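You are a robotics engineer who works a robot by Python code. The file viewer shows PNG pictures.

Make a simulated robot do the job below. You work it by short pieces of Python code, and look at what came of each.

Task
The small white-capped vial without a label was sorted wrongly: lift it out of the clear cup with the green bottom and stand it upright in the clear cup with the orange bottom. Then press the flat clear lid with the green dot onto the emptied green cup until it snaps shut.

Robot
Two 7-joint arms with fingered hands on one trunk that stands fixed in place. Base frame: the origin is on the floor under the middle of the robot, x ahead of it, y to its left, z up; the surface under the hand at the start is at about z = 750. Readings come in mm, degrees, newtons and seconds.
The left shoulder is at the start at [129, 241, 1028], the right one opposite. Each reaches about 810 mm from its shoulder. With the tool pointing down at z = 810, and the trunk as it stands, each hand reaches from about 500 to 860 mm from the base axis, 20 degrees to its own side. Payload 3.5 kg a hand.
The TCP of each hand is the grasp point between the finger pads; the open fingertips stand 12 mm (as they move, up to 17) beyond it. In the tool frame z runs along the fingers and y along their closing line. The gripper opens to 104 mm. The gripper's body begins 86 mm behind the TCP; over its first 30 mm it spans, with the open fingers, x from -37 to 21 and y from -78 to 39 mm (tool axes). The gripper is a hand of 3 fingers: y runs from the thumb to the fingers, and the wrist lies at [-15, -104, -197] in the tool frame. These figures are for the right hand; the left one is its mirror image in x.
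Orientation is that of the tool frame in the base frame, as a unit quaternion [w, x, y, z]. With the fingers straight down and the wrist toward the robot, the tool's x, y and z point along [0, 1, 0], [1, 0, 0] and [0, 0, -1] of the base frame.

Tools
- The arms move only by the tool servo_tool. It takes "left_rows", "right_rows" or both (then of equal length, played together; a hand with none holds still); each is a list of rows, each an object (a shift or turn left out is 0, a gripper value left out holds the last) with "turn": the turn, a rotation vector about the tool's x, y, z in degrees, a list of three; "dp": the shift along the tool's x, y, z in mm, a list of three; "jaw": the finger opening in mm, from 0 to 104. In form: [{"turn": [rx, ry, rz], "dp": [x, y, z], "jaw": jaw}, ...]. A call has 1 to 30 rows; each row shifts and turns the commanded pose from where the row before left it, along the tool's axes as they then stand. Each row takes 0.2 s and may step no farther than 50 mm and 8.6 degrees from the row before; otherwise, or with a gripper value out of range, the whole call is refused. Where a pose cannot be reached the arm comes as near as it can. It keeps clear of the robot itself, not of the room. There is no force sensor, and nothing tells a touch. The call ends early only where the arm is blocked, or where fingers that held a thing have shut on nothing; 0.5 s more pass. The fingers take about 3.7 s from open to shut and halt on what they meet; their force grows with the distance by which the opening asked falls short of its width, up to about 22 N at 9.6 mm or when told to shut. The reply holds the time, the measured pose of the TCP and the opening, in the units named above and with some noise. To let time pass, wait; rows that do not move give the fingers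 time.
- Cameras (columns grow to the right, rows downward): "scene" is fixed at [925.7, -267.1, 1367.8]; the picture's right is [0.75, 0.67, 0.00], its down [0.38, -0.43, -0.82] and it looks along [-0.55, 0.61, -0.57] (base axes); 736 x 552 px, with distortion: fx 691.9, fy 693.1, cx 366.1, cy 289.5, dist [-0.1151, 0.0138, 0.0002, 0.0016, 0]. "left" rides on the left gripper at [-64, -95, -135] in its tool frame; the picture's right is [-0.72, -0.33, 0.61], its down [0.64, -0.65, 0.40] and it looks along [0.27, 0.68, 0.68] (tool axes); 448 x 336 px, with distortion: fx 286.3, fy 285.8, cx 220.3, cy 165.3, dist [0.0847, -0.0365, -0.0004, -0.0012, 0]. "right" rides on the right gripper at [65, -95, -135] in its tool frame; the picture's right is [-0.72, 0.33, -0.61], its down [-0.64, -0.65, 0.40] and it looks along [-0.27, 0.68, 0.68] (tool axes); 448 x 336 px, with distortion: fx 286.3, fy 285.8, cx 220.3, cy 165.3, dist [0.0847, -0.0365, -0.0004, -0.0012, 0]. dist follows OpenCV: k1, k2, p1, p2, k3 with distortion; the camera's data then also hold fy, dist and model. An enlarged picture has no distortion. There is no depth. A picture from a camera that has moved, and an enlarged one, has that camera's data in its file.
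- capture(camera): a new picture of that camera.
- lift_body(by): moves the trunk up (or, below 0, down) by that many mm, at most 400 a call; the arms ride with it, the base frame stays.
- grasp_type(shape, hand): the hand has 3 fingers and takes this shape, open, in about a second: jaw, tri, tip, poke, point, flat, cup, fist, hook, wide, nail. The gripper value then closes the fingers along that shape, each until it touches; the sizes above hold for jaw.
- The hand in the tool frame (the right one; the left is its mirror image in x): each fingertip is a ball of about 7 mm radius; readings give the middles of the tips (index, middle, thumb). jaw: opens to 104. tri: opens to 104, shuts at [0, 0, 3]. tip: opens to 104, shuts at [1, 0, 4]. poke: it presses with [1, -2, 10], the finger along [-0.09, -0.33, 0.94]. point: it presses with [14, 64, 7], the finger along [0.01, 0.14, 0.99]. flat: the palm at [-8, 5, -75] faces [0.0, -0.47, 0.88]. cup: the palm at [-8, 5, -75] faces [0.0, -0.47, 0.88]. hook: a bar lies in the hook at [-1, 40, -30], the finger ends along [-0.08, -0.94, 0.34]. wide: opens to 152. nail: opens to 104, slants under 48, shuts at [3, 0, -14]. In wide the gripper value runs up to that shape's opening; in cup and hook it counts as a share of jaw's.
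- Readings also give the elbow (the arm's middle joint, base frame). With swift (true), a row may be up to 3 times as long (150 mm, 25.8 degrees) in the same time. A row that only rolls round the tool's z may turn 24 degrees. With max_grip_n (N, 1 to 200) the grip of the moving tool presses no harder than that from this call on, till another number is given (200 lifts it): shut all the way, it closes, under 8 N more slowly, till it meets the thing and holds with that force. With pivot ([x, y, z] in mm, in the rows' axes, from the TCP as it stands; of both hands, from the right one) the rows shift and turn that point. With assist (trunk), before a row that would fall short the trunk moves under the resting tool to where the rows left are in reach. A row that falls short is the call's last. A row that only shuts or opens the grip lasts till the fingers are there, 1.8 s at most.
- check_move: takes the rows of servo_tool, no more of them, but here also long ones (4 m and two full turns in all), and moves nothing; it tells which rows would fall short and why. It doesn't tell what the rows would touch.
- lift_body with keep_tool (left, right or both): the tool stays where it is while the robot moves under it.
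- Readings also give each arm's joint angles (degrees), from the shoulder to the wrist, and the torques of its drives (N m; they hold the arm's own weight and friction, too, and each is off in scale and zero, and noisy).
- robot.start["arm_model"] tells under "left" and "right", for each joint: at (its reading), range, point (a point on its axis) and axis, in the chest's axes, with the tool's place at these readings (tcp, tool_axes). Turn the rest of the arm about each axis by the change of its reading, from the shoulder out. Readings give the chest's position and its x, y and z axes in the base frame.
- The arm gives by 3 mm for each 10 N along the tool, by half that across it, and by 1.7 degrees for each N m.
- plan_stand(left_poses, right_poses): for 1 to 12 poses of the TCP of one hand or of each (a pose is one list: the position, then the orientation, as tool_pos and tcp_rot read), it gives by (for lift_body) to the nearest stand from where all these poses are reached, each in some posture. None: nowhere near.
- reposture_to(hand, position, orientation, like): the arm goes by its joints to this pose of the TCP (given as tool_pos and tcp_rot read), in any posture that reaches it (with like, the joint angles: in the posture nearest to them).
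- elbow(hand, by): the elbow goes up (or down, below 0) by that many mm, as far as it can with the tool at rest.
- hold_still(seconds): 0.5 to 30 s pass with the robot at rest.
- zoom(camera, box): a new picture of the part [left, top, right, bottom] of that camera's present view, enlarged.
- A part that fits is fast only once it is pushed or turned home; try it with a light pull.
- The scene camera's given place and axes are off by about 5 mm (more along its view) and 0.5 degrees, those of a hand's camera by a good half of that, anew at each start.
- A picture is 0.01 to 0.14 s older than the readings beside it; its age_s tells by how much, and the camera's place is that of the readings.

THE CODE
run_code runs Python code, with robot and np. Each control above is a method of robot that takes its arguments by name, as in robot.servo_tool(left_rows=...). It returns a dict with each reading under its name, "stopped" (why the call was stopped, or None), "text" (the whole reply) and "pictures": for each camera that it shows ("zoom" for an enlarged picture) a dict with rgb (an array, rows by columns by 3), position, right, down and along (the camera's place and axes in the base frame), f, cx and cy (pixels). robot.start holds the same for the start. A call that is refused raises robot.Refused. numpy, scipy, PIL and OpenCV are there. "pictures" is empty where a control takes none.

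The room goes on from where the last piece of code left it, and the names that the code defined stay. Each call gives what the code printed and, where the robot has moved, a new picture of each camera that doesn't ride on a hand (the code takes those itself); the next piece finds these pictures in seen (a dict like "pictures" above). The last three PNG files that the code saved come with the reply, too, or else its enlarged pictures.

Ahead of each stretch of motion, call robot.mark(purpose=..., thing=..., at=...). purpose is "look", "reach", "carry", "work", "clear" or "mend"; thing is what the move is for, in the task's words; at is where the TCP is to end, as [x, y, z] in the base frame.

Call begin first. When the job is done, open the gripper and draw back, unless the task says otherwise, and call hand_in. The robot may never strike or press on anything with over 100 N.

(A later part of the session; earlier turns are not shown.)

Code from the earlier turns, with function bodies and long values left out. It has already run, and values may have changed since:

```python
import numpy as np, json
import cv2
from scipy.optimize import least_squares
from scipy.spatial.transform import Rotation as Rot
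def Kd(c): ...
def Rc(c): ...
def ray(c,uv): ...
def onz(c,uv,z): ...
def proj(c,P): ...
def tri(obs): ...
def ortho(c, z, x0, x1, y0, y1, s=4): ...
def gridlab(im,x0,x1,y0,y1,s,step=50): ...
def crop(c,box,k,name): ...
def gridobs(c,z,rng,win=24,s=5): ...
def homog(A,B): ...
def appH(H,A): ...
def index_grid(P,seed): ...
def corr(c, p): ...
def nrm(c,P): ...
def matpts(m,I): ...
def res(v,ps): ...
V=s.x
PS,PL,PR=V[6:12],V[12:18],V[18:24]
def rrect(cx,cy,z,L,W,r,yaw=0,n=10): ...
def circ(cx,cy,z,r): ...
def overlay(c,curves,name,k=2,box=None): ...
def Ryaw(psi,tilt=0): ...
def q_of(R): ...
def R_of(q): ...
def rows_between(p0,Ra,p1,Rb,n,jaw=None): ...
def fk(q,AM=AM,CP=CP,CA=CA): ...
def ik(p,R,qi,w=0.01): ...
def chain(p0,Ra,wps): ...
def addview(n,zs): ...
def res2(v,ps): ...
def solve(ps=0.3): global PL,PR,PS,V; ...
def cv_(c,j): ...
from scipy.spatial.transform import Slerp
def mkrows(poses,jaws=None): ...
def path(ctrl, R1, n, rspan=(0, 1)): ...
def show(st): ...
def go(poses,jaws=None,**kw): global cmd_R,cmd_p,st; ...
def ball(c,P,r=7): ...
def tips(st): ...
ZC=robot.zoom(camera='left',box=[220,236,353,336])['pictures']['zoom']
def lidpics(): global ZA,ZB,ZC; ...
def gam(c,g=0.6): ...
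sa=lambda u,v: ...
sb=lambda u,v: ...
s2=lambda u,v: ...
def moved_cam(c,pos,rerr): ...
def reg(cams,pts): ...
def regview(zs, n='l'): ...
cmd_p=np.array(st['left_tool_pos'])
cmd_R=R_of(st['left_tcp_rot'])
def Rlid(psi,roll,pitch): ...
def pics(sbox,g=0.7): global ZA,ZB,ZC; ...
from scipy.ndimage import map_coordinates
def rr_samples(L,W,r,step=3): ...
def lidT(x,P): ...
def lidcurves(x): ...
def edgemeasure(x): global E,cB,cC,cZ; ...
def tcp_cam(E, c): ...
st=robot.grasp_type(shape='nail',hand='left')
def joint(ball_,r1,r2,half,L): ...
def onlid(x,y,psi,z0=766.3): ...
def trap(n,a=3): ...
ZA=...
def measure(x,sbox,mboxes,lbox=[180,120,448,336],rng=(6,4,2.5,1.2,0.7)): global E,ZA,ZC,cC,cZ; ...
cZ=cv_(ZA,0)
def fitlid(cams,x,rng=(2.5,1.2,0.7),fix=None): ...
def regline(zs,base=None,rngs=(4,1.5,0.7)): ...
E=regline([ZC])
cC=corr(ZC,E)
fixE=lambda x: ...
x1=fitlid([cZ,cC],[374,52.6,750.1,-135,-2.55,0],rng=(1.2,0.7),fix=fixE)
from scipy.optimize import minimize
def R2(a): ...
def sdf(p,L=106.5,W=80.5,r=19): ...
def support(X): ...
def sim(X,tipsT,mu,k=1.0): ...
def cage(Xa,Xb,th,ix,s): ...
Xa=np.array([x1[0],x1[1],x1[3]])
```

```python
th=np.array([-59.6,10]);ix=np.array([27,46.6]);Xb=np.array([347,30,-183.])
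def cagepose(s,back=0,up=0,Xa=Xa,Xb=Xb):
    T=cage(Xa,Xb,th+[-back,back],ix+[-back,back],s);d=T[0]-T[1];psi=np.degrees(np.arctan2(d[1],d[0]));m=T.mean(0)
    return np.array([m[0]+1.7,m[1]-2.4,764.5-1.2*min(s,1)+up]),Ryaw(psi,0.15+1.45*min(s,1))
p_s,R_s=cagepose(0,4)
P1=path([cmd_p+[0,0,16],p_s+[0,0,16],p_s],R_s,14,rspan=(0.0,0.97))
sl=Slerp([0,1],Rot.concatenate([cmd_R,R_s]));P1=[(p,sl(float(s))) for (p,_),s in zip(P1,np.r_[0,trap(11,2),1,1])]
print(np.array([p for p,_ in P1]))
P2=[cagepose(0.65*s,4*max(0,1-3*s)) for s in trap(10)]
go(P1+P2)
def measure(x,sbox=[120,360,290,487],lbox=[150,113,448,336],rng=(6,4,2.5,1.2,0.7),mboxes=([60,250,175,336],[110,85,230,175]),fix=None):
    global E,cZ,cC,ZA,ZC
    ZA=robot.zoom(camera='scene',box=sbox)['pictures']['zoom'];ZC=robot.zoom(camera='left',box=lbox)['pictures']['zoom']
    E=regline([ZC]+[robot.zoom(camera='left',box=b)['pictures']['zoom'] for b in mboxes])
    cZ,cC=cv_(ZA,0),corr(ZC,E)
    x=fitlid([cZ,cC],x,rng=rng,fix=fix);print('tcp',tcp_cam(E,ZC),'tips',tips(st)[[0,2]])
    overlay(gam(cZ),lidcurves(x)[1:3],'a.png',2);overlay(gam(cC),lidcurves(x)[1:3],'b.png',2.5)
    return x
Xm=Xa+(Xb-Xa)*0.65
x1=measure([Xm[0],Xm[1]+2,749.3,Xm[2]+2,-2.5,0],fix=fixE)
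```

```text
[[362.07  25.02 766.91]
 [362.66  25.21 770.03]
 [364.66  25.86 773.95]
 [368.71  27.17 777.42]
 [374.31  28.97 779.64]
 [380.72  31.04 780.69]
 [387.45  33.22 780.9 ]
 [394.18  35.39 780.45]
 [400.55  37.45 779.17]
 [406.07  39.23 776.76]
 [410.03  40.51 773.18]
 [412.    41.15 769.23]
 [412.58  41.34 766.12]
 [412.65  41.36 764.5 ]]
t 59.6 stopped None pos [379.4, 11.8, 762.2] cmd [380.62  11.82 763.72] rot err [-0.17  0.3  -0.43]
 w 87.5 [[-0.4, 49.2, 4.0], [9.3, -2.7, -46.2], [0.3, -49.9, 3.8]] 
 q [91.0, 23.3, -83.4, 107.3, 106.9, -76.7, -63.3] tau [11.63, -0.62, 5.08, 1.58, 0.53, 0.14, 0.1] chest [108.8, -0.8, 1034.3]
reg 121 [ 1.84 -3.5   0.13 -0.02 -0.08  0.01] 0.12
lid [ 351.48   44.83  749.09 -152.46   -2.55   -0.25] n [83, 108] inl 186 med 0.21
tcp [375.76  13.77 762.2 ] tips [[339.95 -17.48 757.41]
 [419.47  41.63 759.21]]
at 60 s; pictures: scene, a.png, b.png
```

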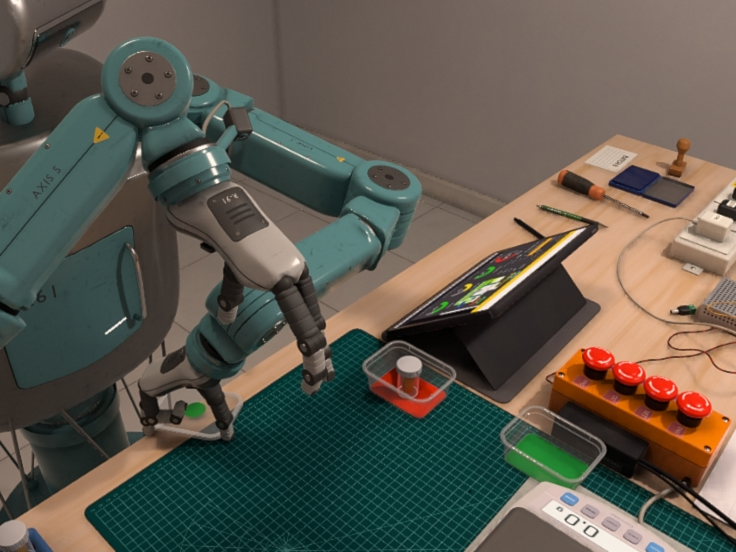

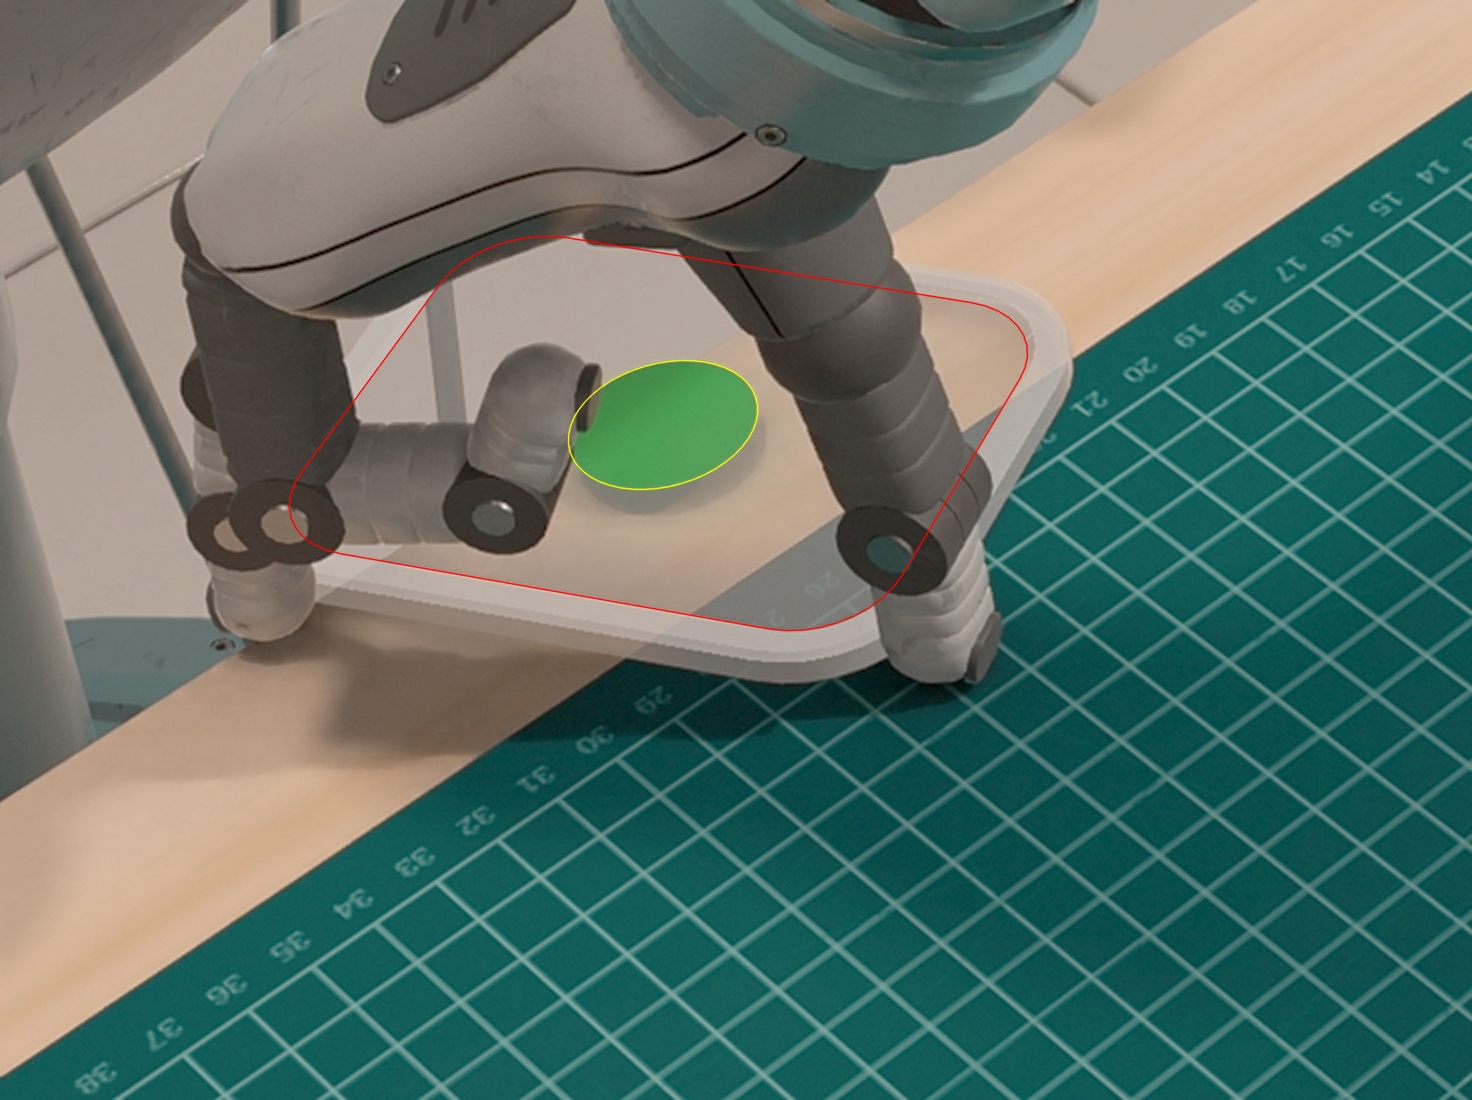

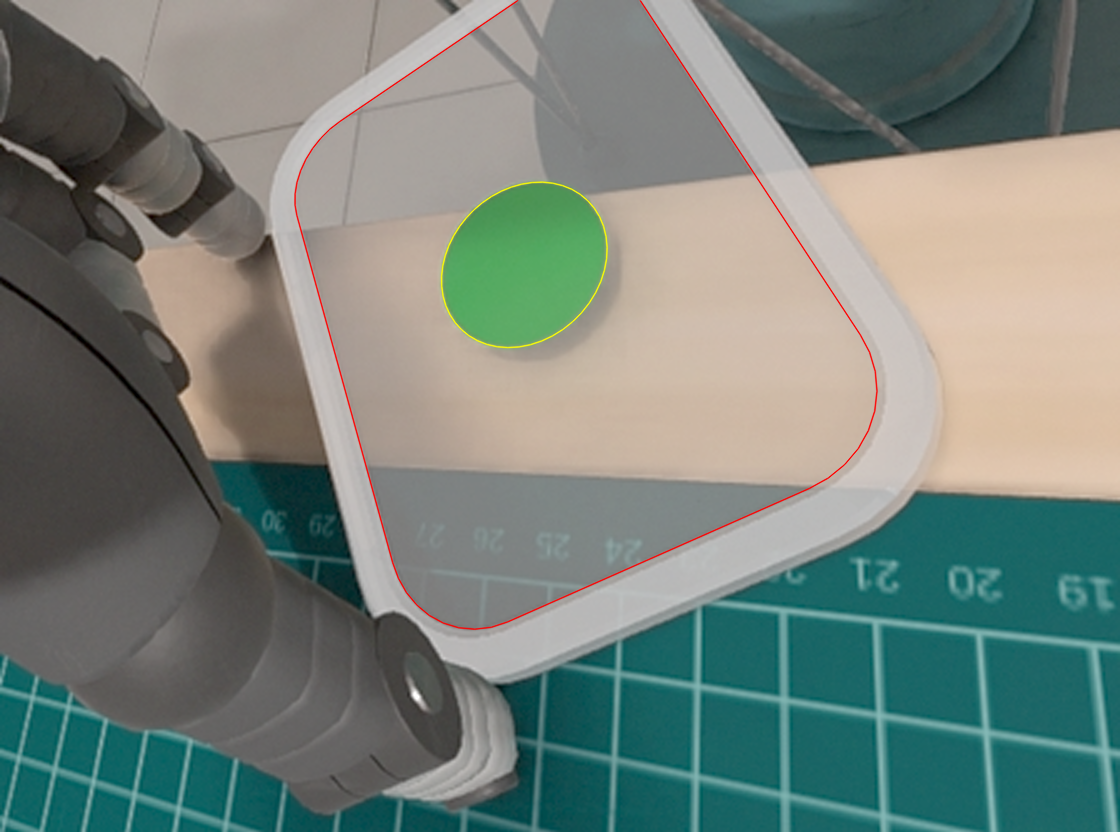

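```python
bi=tri([(cZ,s2(268,594)),(cC,sb(227,221))]);bt=tri([(cZ,s2(934,628)),(cC,sb(440,730))]);print(bi,bt)
Xc=np.array([x1[0],x1[1],x1[3]])
for xi in (330,333):
  for ye in (0,10,20,30):
    TT=[np.array([[xi,y]]) for y in np.linspace(-24,ye,40)]
    print(xi,ye,[sim(Xc,TT,mu,k).round(0) for mu,k in ((0,1),(0.3,1),(0.9,1),(0,.7),(0,1.2))])
```

```text
(array([339.4 , -15.73, 756.56]), [0.6380870274304108, 0.6380870274305626]) (array([418.87,  42.6 , 759.73]), [0.3924149073038815, 0.3924149073039])
330 0 [array([ 351.,   56., -160.]), array([ 355.,   58., -157.]), array([ 355.,   58., -156.]), array([ 350.,   54., -164.]), array([ 351.,   57., -158.])]
330 10 [array([ 349.,   62., -166.]), array([ 357.,   67., -160.]), array([ 358.,   67., -159.]), array([ 349.,   60., -172.]), array([ 349.,   64., -163.])]
330 20 [array([ 347.,   69., -172.]), array([ 360.,   75., -163.]), array([ 360.,   75., -163.]), array([ 348.,   67., -180.]), array([ 347.,   71., -168.])]
330 30 [array([ 346.,   77., -178.]), array([ 363.,   83., -167.]), array([ 364.,   83., -166.]), array([ 348.,   75., -187.]), array([ 345.,   79., -173.])]
333 0 [array([ 349.,   55., -161.]), array([ 354.,   58., -157.]), array([ 355.,   59., -156.]), array([ 349.,   53., -164.]), array([ 349.,   56., -159.])]
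333 10 [array([ 346.,   61., -167.]), array([ 356.,   67., -160.]), array([ 357.,   67., -159.]), array([ 347.,   59., -172.]), array([ 346.,   62., -164.])]
333 20 [array([ 344.,   68., -172.]), array([ 358.,   75., -163.]), array([ 360.,   76., -162.]), array([ 346.,   67., -179.]), array([ 344.,   70., -169.])]
333 30 [array([ 343.,   77., -177.]), array([ 360.,   84., -167.]), array([ 362.,   85., -165.]), array([ 346.,   75., -186.]), array([ 342.,   78., -172.])]
at 60 s; pictures: none, as the robot has not moved
```

```python
def lin(a,b,n=30): return [np.array(a)*(1-s)+np.array(b)*s for s in np.linspace(0,1,n)]
for A,B in (([[332,-19],[340,95]],[[332,4],[340,98]]),([[332,-19],[340,95]],[[331,5],[375,98.5]]),([[339,-17],[342,97]],[[331,2],[365,95.5]]),([[339,-17],[342,97]],[[339,0],[360,93.5]])):
    print(A,B,[sdf((np.array(a)-Xc[:2])@R2(Xc[2]))[0].round(1) for a in A],[sim(Xc,lin(A,B),mu,k).round(0) for mu,k in ((0,1),(0.15,1),(0.5,1),(0,.7))])
```

```text
[[332, -19], [340, 95]] [[332, 4], [340, 98]] [np.float64(10.2), np.float64(9.5)] [array([ 353.,   52., -175.]), array([ 365.,   54., -174.]), array([ 367.,   56., -170.]), array([ 349.,   52., -175.])]
[[332, -19], [340, 95]] [[331, 5], [375, 98.5]] [np.float64(10.2), np.float64(9.5)] [array([ 360.,   52., -179.]), array([ 368.,   52., -179.]), array([ 371.,   52., -178.]), array([ 353.,   52., -179.])]
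[[339, -17], [342, 97]] [[331, 2], [365, 95.5]] [np.float64(9.3), np.float64(10.4)] [array([ 350.,   49., -179.]), array([ 355.,   49., -179.]), array([ 363.,   49., -179.]), array([ 349.,   49., -179.])]
[[339, -17], [342, 97]] [[339, 0], [360, 93.5]] [np.float64(9.3), np.float64(10.4)] [array([ 349.,   47., -179.]), array([ 351.,   47., -179.]), array([ 354.,   47., -178.]), array([ 349.,   47., -179.])]
at 60 s; pictures: none, as the robot has not moved
```

```python
p_s=np.array([342.7,38,761.4]);R_s=Ryaw(-92,-0.6)
P1=path([cmd_p+[2,0,14],p_s+[0,0,16],p_s],R_s,11)
sl=Slerp([0,1],Rot.concatenate([cmd_R,R_s]));P1=[(p,sl(float(s))) for (p,_),s in zip(P1,np.r_[0,trap(8,2),1,1])]
print(np.array([p for p,_ in P1]))
go(P1,jaws=[104]*11)
x1=measure(x1,lbox=[110,111,410,336],rng=(1.2,0.7),fix=fixE)
```

```text
[[380.79  11.9  765.81]
 [380.21  12.67 769.94]
 [377.05  15.15 774.24]
 [371.56  18.98 776.68]
 [365.05  23.34 777.53]
 [358.26  27.79 777.31]
 [351.8   32.03 775.79]
 [346.56  35.47 772.41]
 [343.65  37.38 767.63]
 [342.79  37.94 763.5 ]
 [342.7   38.   761.4 ]]
t 62.1 stopped None pos [342.7, 38.0, 760.9] cmd [342.7  38.  761.4] rot err [0.03 0.01 0.06]
 w 97.3 [[-0.5, 57.1, 2.8], [9.3, -2.7, -46.2], [0.2, -60.3, 0.7]] 
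 q [86.3, 42.6, -85.5, 138.1, 70.3, -57.2, 2.5] tau [9.3, 0.61, 4.23, 2.0, 0.19, 0.51, 0.02] chest [108.7, -0.8, 1034.4]
reg 164 [ 1.28 -1.97 -0.49  0.02 -0.08 -0.02] 0.33
lid [ 351.57   44.87  749.11 -152.53   -2.55   -0.02] n [91, 65] inl 157 med 0.21
tcp [340.26  37.68 761.09] tips [[340.14 -19.07 758.67]
 [345.07  98.24 759.6 ]]
at 63 s; pictures: scene, a.png, b.png
```

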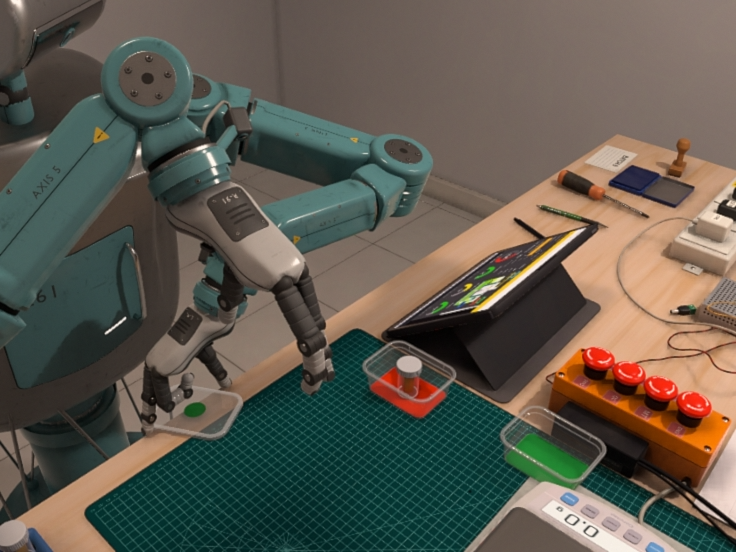

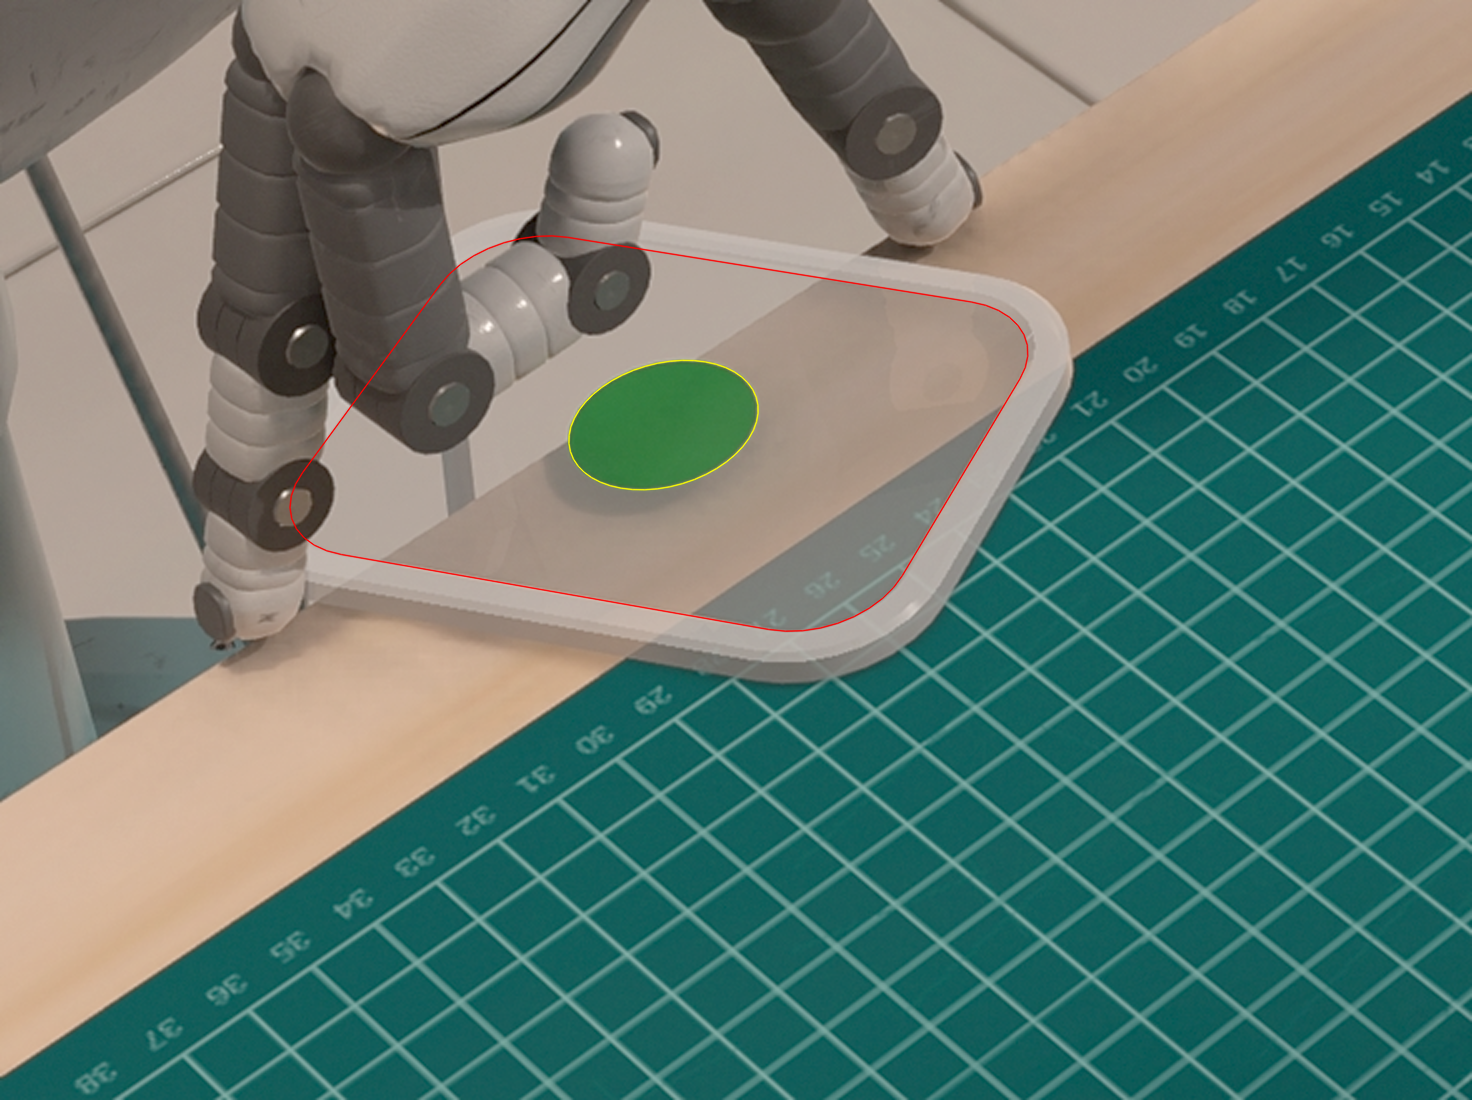

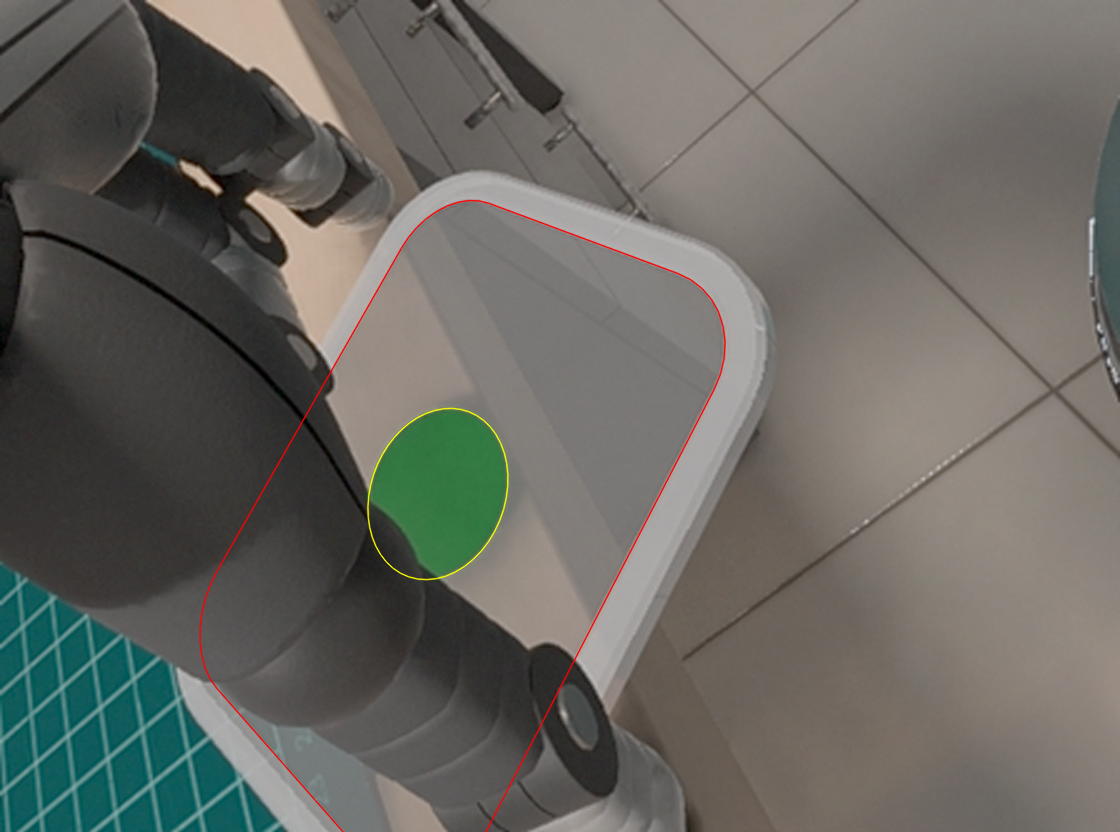

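```python
go(path([[352.5,44.6,762.0]],Ryaw(-102,0),8),jaws=[101,98,95,92,89,86,86,86],max_grip_n=3)
x1=measure([351,47,749.1,-177,-2.55,0],lbox=[110,111,410,336],fix=fixE)
```

```text
t 66.9 stopped None pos [351.4, 44.9, 761.4] cmd [352.5  44.6 762. ] rot err [-0.46  0.05 -0.29]
 w 95.4 [[-1.3, 49.7, 4.5], [8.7, -3.0, -53.3], [-0.7, -56.0, 2.8]] 
 q [88.1, 42.4, -85.3, 132.9, 82.3, -57.0, -14.6] tau [9.23, 0.13, 4.16, 1.35, 0.0, 0.27, -0.02] chest [108.5, -0.8, 1034.5]
reg 174 [ 1.59 -1.07 -1.45  0.04  0.   -0.13] 0.41
lid [ 352.18   49.61  749.12 -163.55   -2.55   -0.01] n [37, 28] inl 63 med 0.28
tcp [349.54  46.18 761.86] tips [[340.04  -3.54 757.29]
 [362.07  99.85 758.15]]
at 67 s; pictures: scene, a.png, b.png
```

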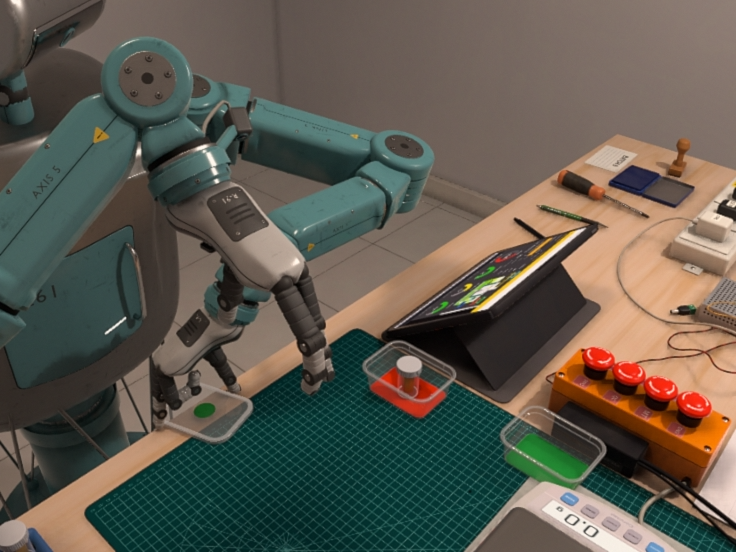

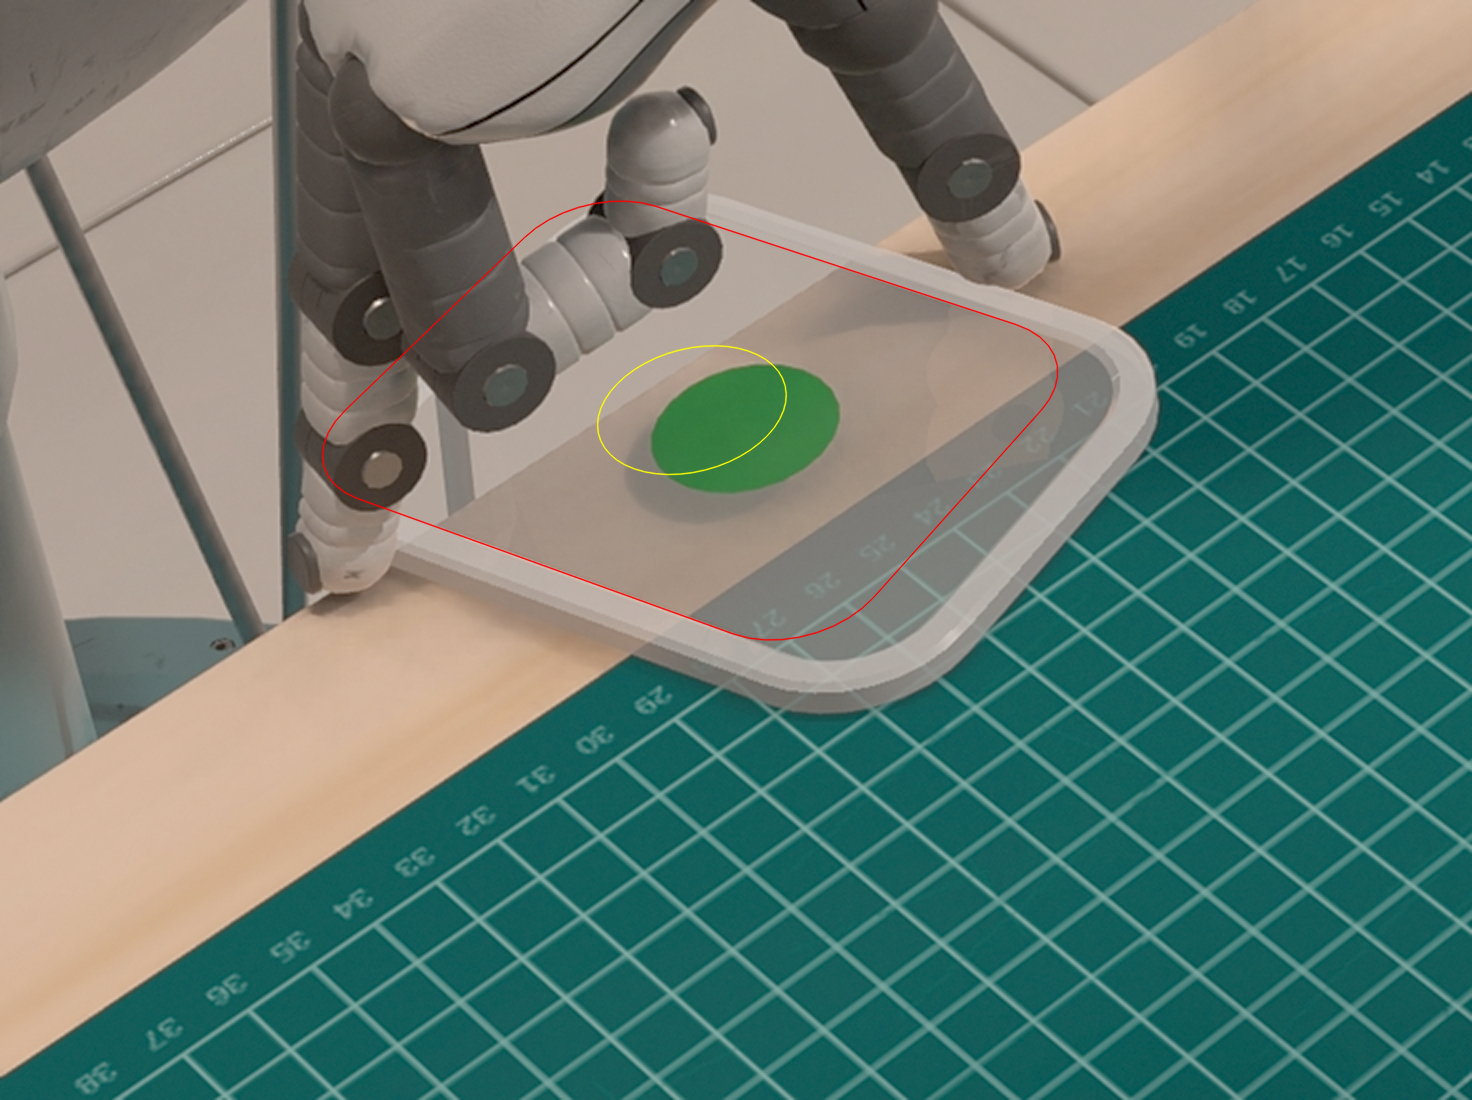

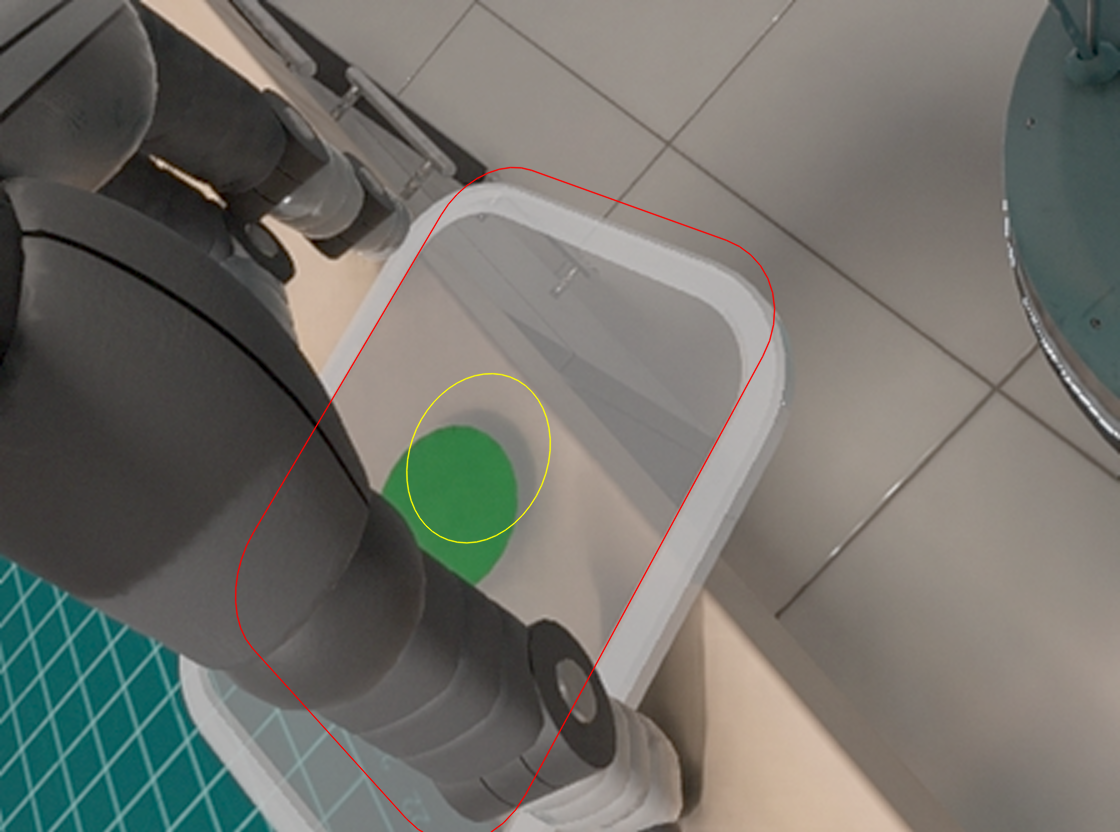

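```python
c_=onz(cZ,s2(745,428),753.8)
x1=fitlid([cZ,cC],[c_[0],c_[1],749.5,-163.5,-2.55,0],fix=fixE)
def rigid(c0,c1,dpsi,psi,z,pitch,n):
    out=[];p0=cmd_p.copy()
    for s in trap(n,2):
        off=R2(dpsi*s)@(p0[:2]-c0);out.append((np.r_[c0+(np.array(c1)-c0)*s+off,p0[2]+(z-p0[2])*s],Ryaw(psi+dpsi*s,pitch[0]+(pitch[1]-pitch[0])*s)))
    return out
dp_=-180.5-x1[3];psi_now=-102+dp_
go(rigid(x1[:2],[353,44],dp_,-102,761.6,(0,0.6),7))
x1=measure([353,44,749.1,-179,-2.55,0],lbox=[110,111,410,336],fix=fixE)
```

```text
lid [ 361.8    52.39  749.55 -163.65   -2.54   -0.2 ] n [96, 66] inl 161 med 0.16
t 68.7 stopped None pos [341.9, 39.9, 762.5] cmd [341.84  39.23 761.6 ] rot err [ 0.07  0.3  -0.25]
 w 94.4 [[-0.4, 49.1, 4.1], [8.7, -3.0, -53.3], [0.6, -55.6, 3.1]] 
 q [90.9, 37.2, -86.7, 128.2, 93.7, -61.2, -32.9] tau [10.41, 0.4, 4.52, 1.44, 0.42, 0.14, 0.0] chest [109.5, 0.5, 1033.7]
reg 161 [ 2.99 -2.14  0.26  0.07  0.   -0.01] 0.3
lid [ 354.09   43.1   749.39 -181.32   -3.38   -0.18] n [78, 67] inl 142 med 0.14
tcp [338.8   41.13 761.29] tips [[318.09  -2.98 757.83]
 [369.07  88.45 760.05]]
at 69 s; pictures: scene, a.png, b.png
```

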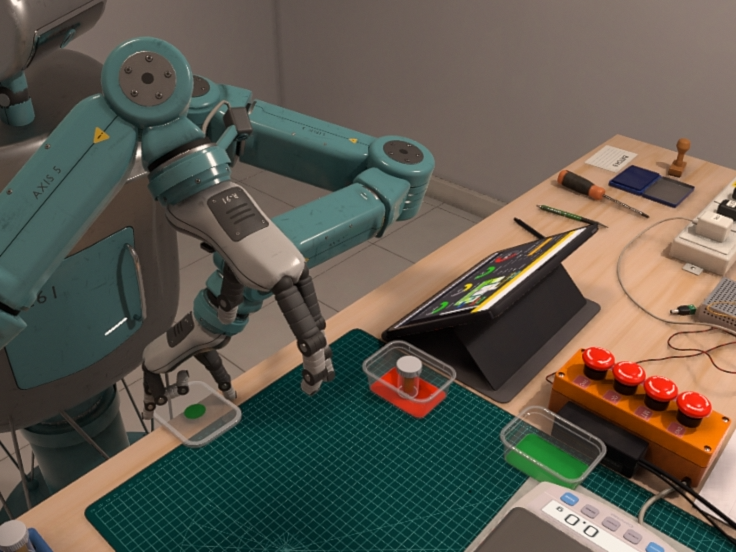

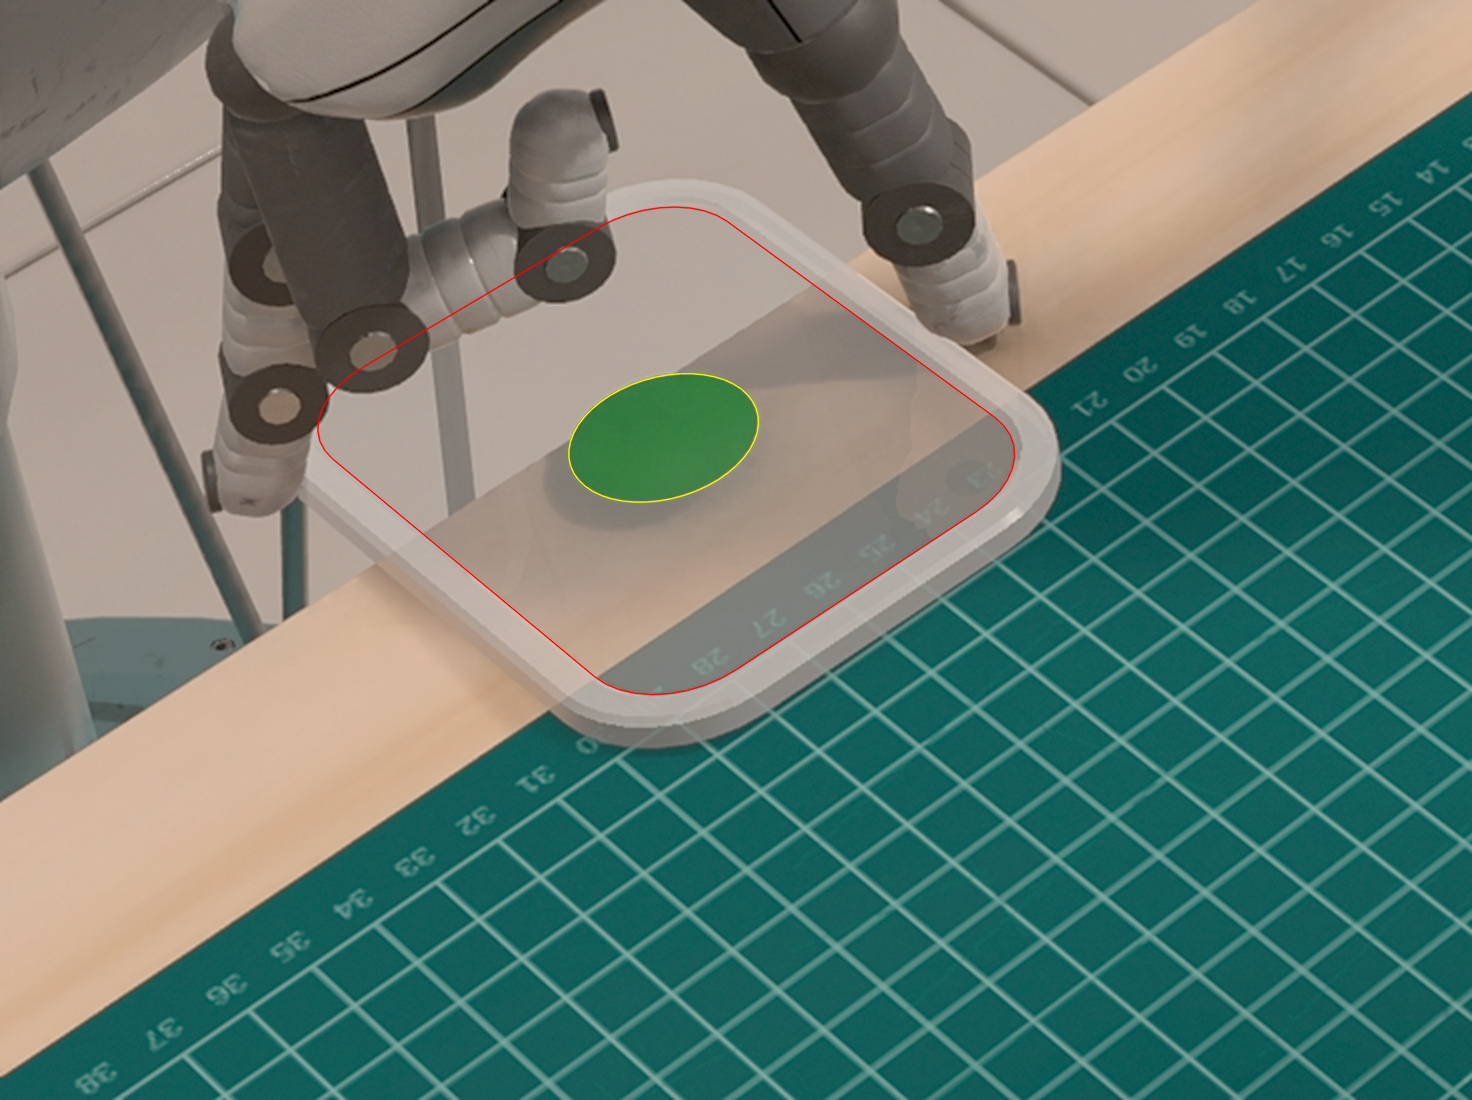

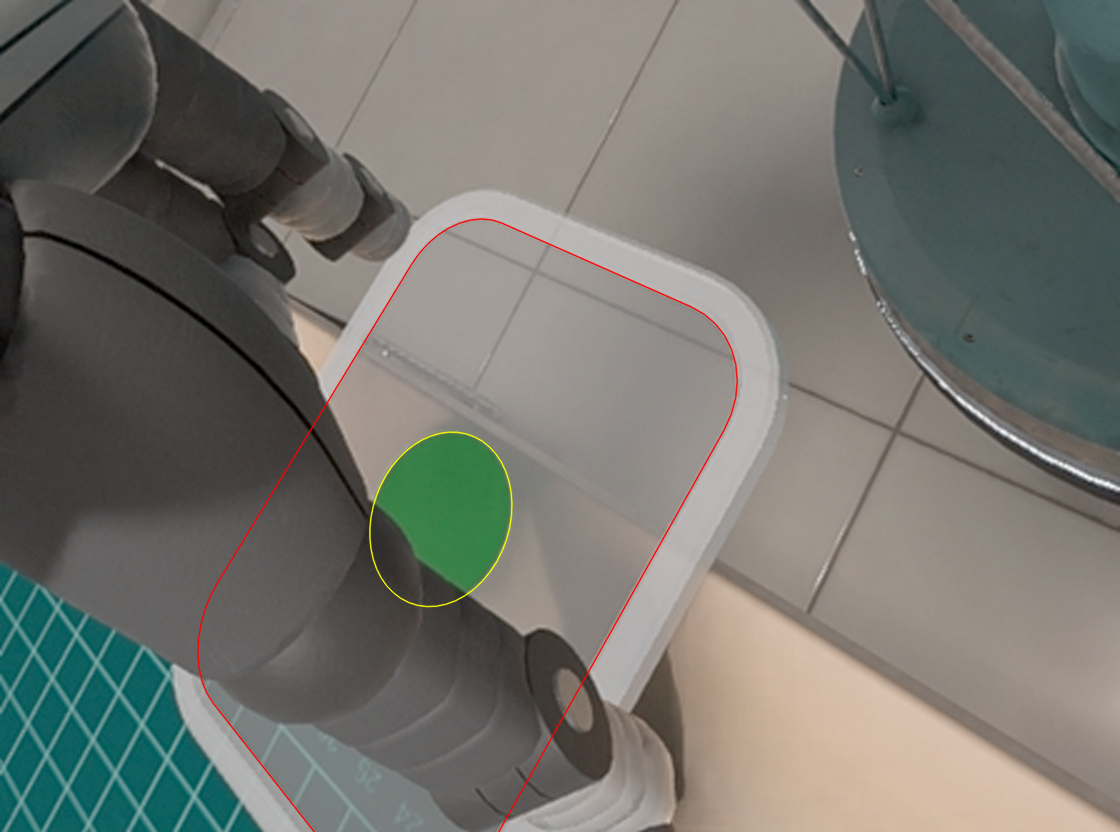

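```python
go(rigid(x1[:2],[346.8,42],1.0,psi_now,761.3,(0.6,0.3),4))
x1=measure([347,42,749,-180.3,-3,0],lbox=[110,111,410,336],rng=(2.5,1.2,0.7))
p=cmd_p
for lean in (0,4):
    Rb=Rot.from_euler('y',lean,degrees=True)*Ryaw(-90)
    r=robot.check_move(left_rows=rows_between(p,cmd_R,[330,41,760],Rb,4)+rows_between(np.array([330,41,760]),Rb,[330,41,739],Rb,2));print(lean,r['text'])
```

```text
t 69.7 stopped None pos [334.6, 39.0, 759.9] cmd [334.62  37.92 761.3 ] rot err [-0.05  0.06  0.17]
 w 93.8 [[-0.4, 49.1, 4.1], [8.7, -3.0, -53.3], [0.9, -56.5, 1.3]] 
 q [90.4, 37.5, -86.9, 129.5, 92.6, -60.5, -31.2] tau [9.53, -0.6, 3.97, 2.11, 0.49, 0.28, 0.07] chest [109.5, 0.5, 1033.7]
reg 155 [ 1.36 -1.6   0.35 -0.03 -0.01 -0.07] 0.13
lid [ 348.57   41.53  749.25 -182.     -4.37   -0.31] n [77, 67] inl 143 med 0.16
tcp [332.47  39.11 759.5 ] tips [[311.2   -4.14 755.59]
 [361.94  88.46 758.85]]
0 every row is in reach
left fingertips at the last pose, as now bent (base frame): [[330.0, -8.0, 733.0], [338.0, 44.0, 791.0], [330.0, 97.0, 736.0]]
4 every row is in reach
left fingertips at the last pose, as now bent (base frame): [[329.0, -8.0, 733.0], [342.0, 44.0, 790.0], [330.0, 97.0, 736.0]]
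at 70 s; pictures: scene, a.png, b.png
```

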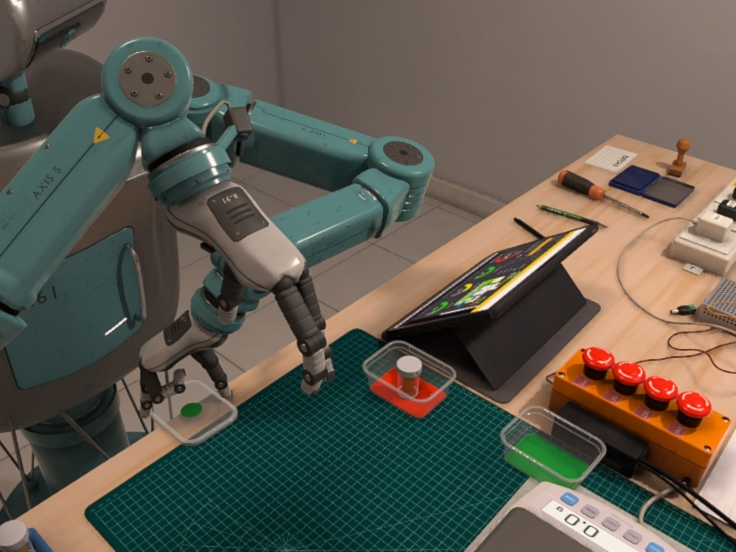

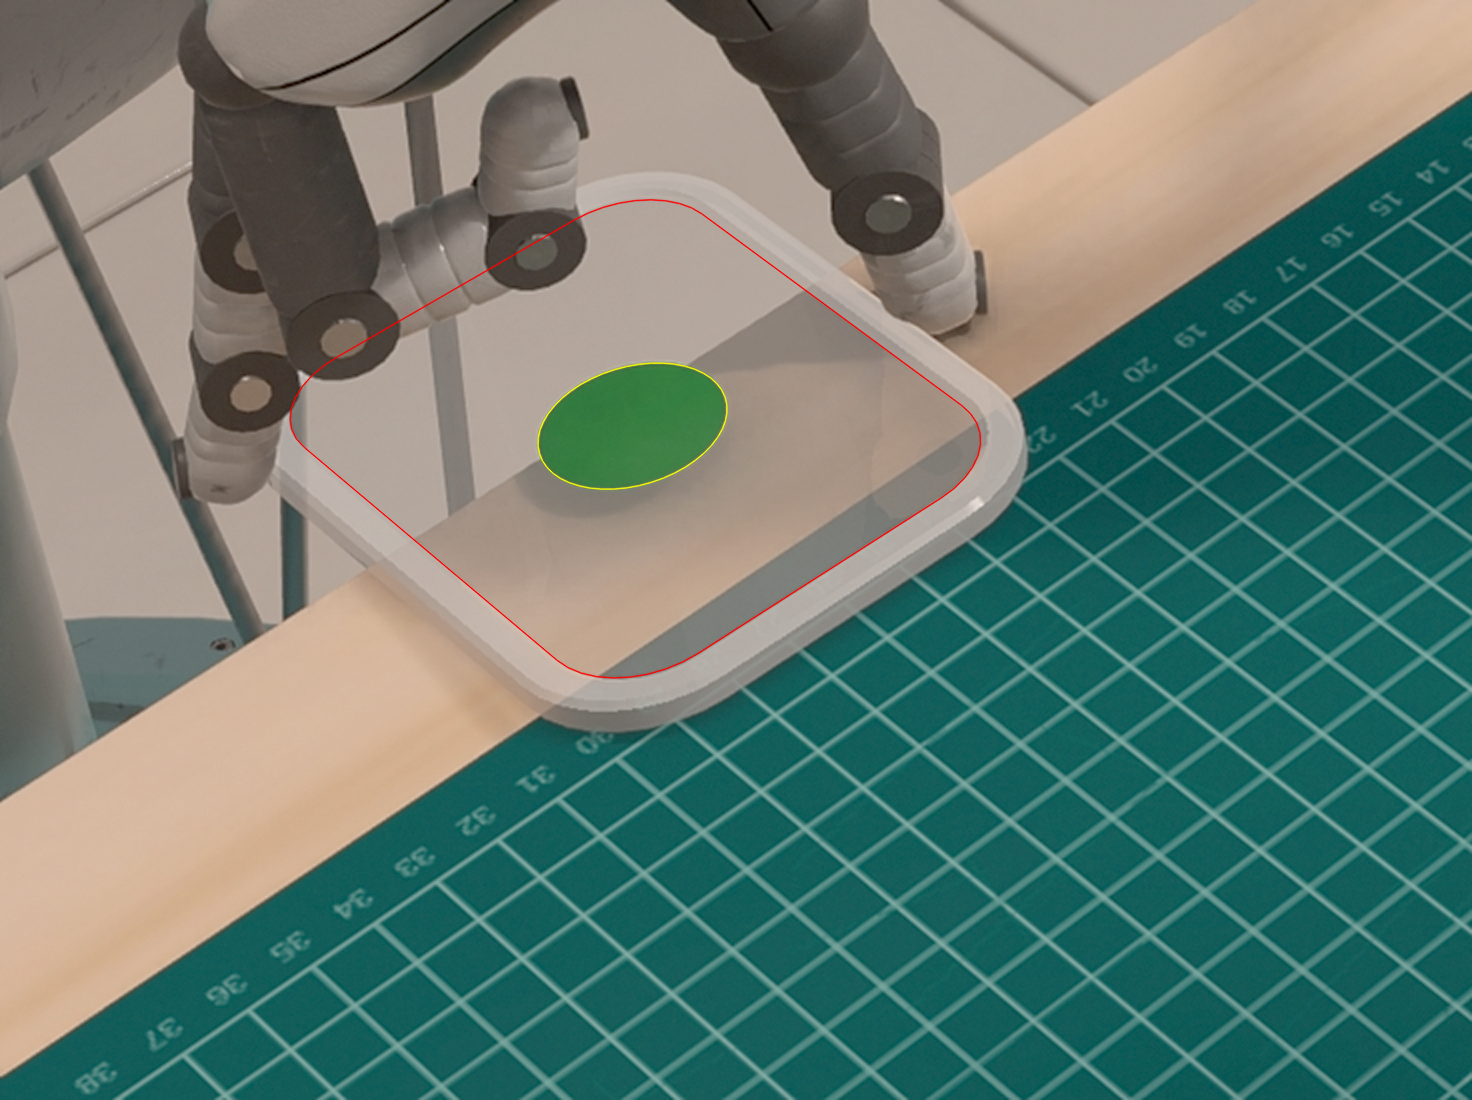

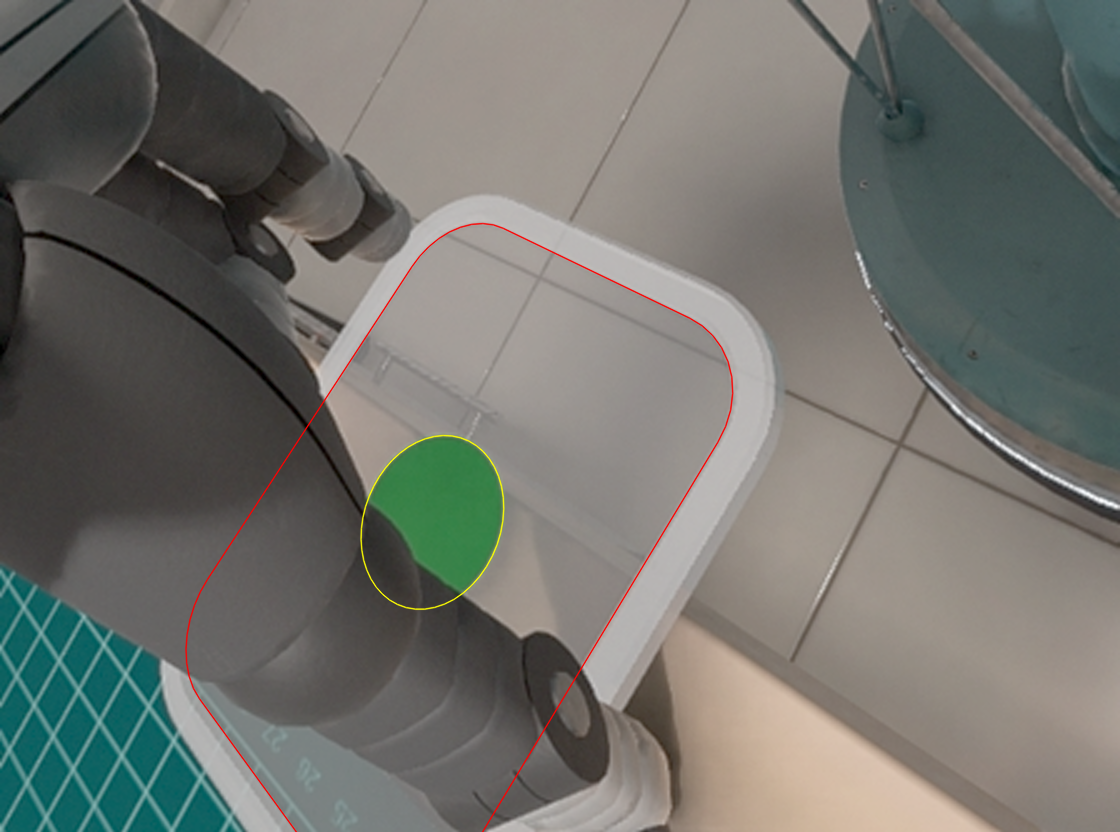

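```python
robot.mark(purpose='reach',thing='flat clear lid with the green dot',at=[329,41,743])
Rb=Ryaw(-92,0.2)
go([(cmd_p+[0,0,0.7],cmd_R),(cmd_p+[0,0,1.5],cmd_R)],jaws=[104,104],max_grip_n=12)
P=path([[329,40,766],[328.3,40.6,765],[328.3,40.6,743.3]],Rb,11)
sl=Slerp([0,1],Rot.concatenate([cmd_R,Rb]));P=[(p,sl(float(s))) for (p,_),s in zip(P,np.r_[trap(5,2),[1]*6])]
print(np.array([p for p,_ in P]))
go(P)
x1=measure([348.6,41.5,749,-182,-2.55,0],lbox=[110,111,410,336],rng=(2.5,1.2,0.7))
```

```text
t 72.1 stopped None pos [334.5, 38.0, 761.1] cmd [334.62  37.92 762.8 ] rot err [ 0.09  0.14 -0.3 ]
 w 93.2 [[0.6, 53.6, 4.4], [8.6, -4.3, -47.1], [0.6, -59.7, 1.1]] 
 q [90.4, 37.5, -86.8, 129.8, 92.2, -60.4, -30.3] tau [10.57, -0.11, 4.78, 2.1, 0.47, 0.29, 0.08] chest [109.6, 0.5, 1033.7]
[[333.81  38.23 763.26]
 [332.15  38.85 764.16]
 [329.8   39.77 765.3 ]
 [328.48  40.45 763.51]
 [328.39  40.52 759.84]
 [328.34  40.56 756.05]
 [328.32  40.58 752.38]
 [328.31  40.59 749.04]
 [328.3   40.6  746.27]
 [328.3   40.6  744.28]
 [328.3   40.6  743.3 ]]
t 74.8 stopped None pos [327.1, 40.4, 742.2] cmd [328.3  40.6 743.3] rot err [ 0.26 -0.01 -0.05]
 w 93.1 [[0.6, 53.6, 4.4], [8.6, -4.3, -47.1], [0.6, -59.7, 1.1]] 
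 q [84.4, 42.4, -88.3, 139.9, 64.9, -57.5, 5.5] tau [8.61, 0.44, 3.94, 2.19, -0.06, 0.49, 0.07] chest [109.5, 0.5, 1033.7]
reg 80 [ 2.5  -0.77 -1.01  0.01 -0.06  0.01] 0.14
lid [ 346.97   42.5   748.92 -181.6    -4.4    -0.81] n [5, 15] inl 18 med 0.11
tcp [324.45  41.59 741.55] tips [[325.88 -13.15 737.37]
 [329.73 100.05 741.58]]
at 76 s; pictures: scene, a.png, b.png
```

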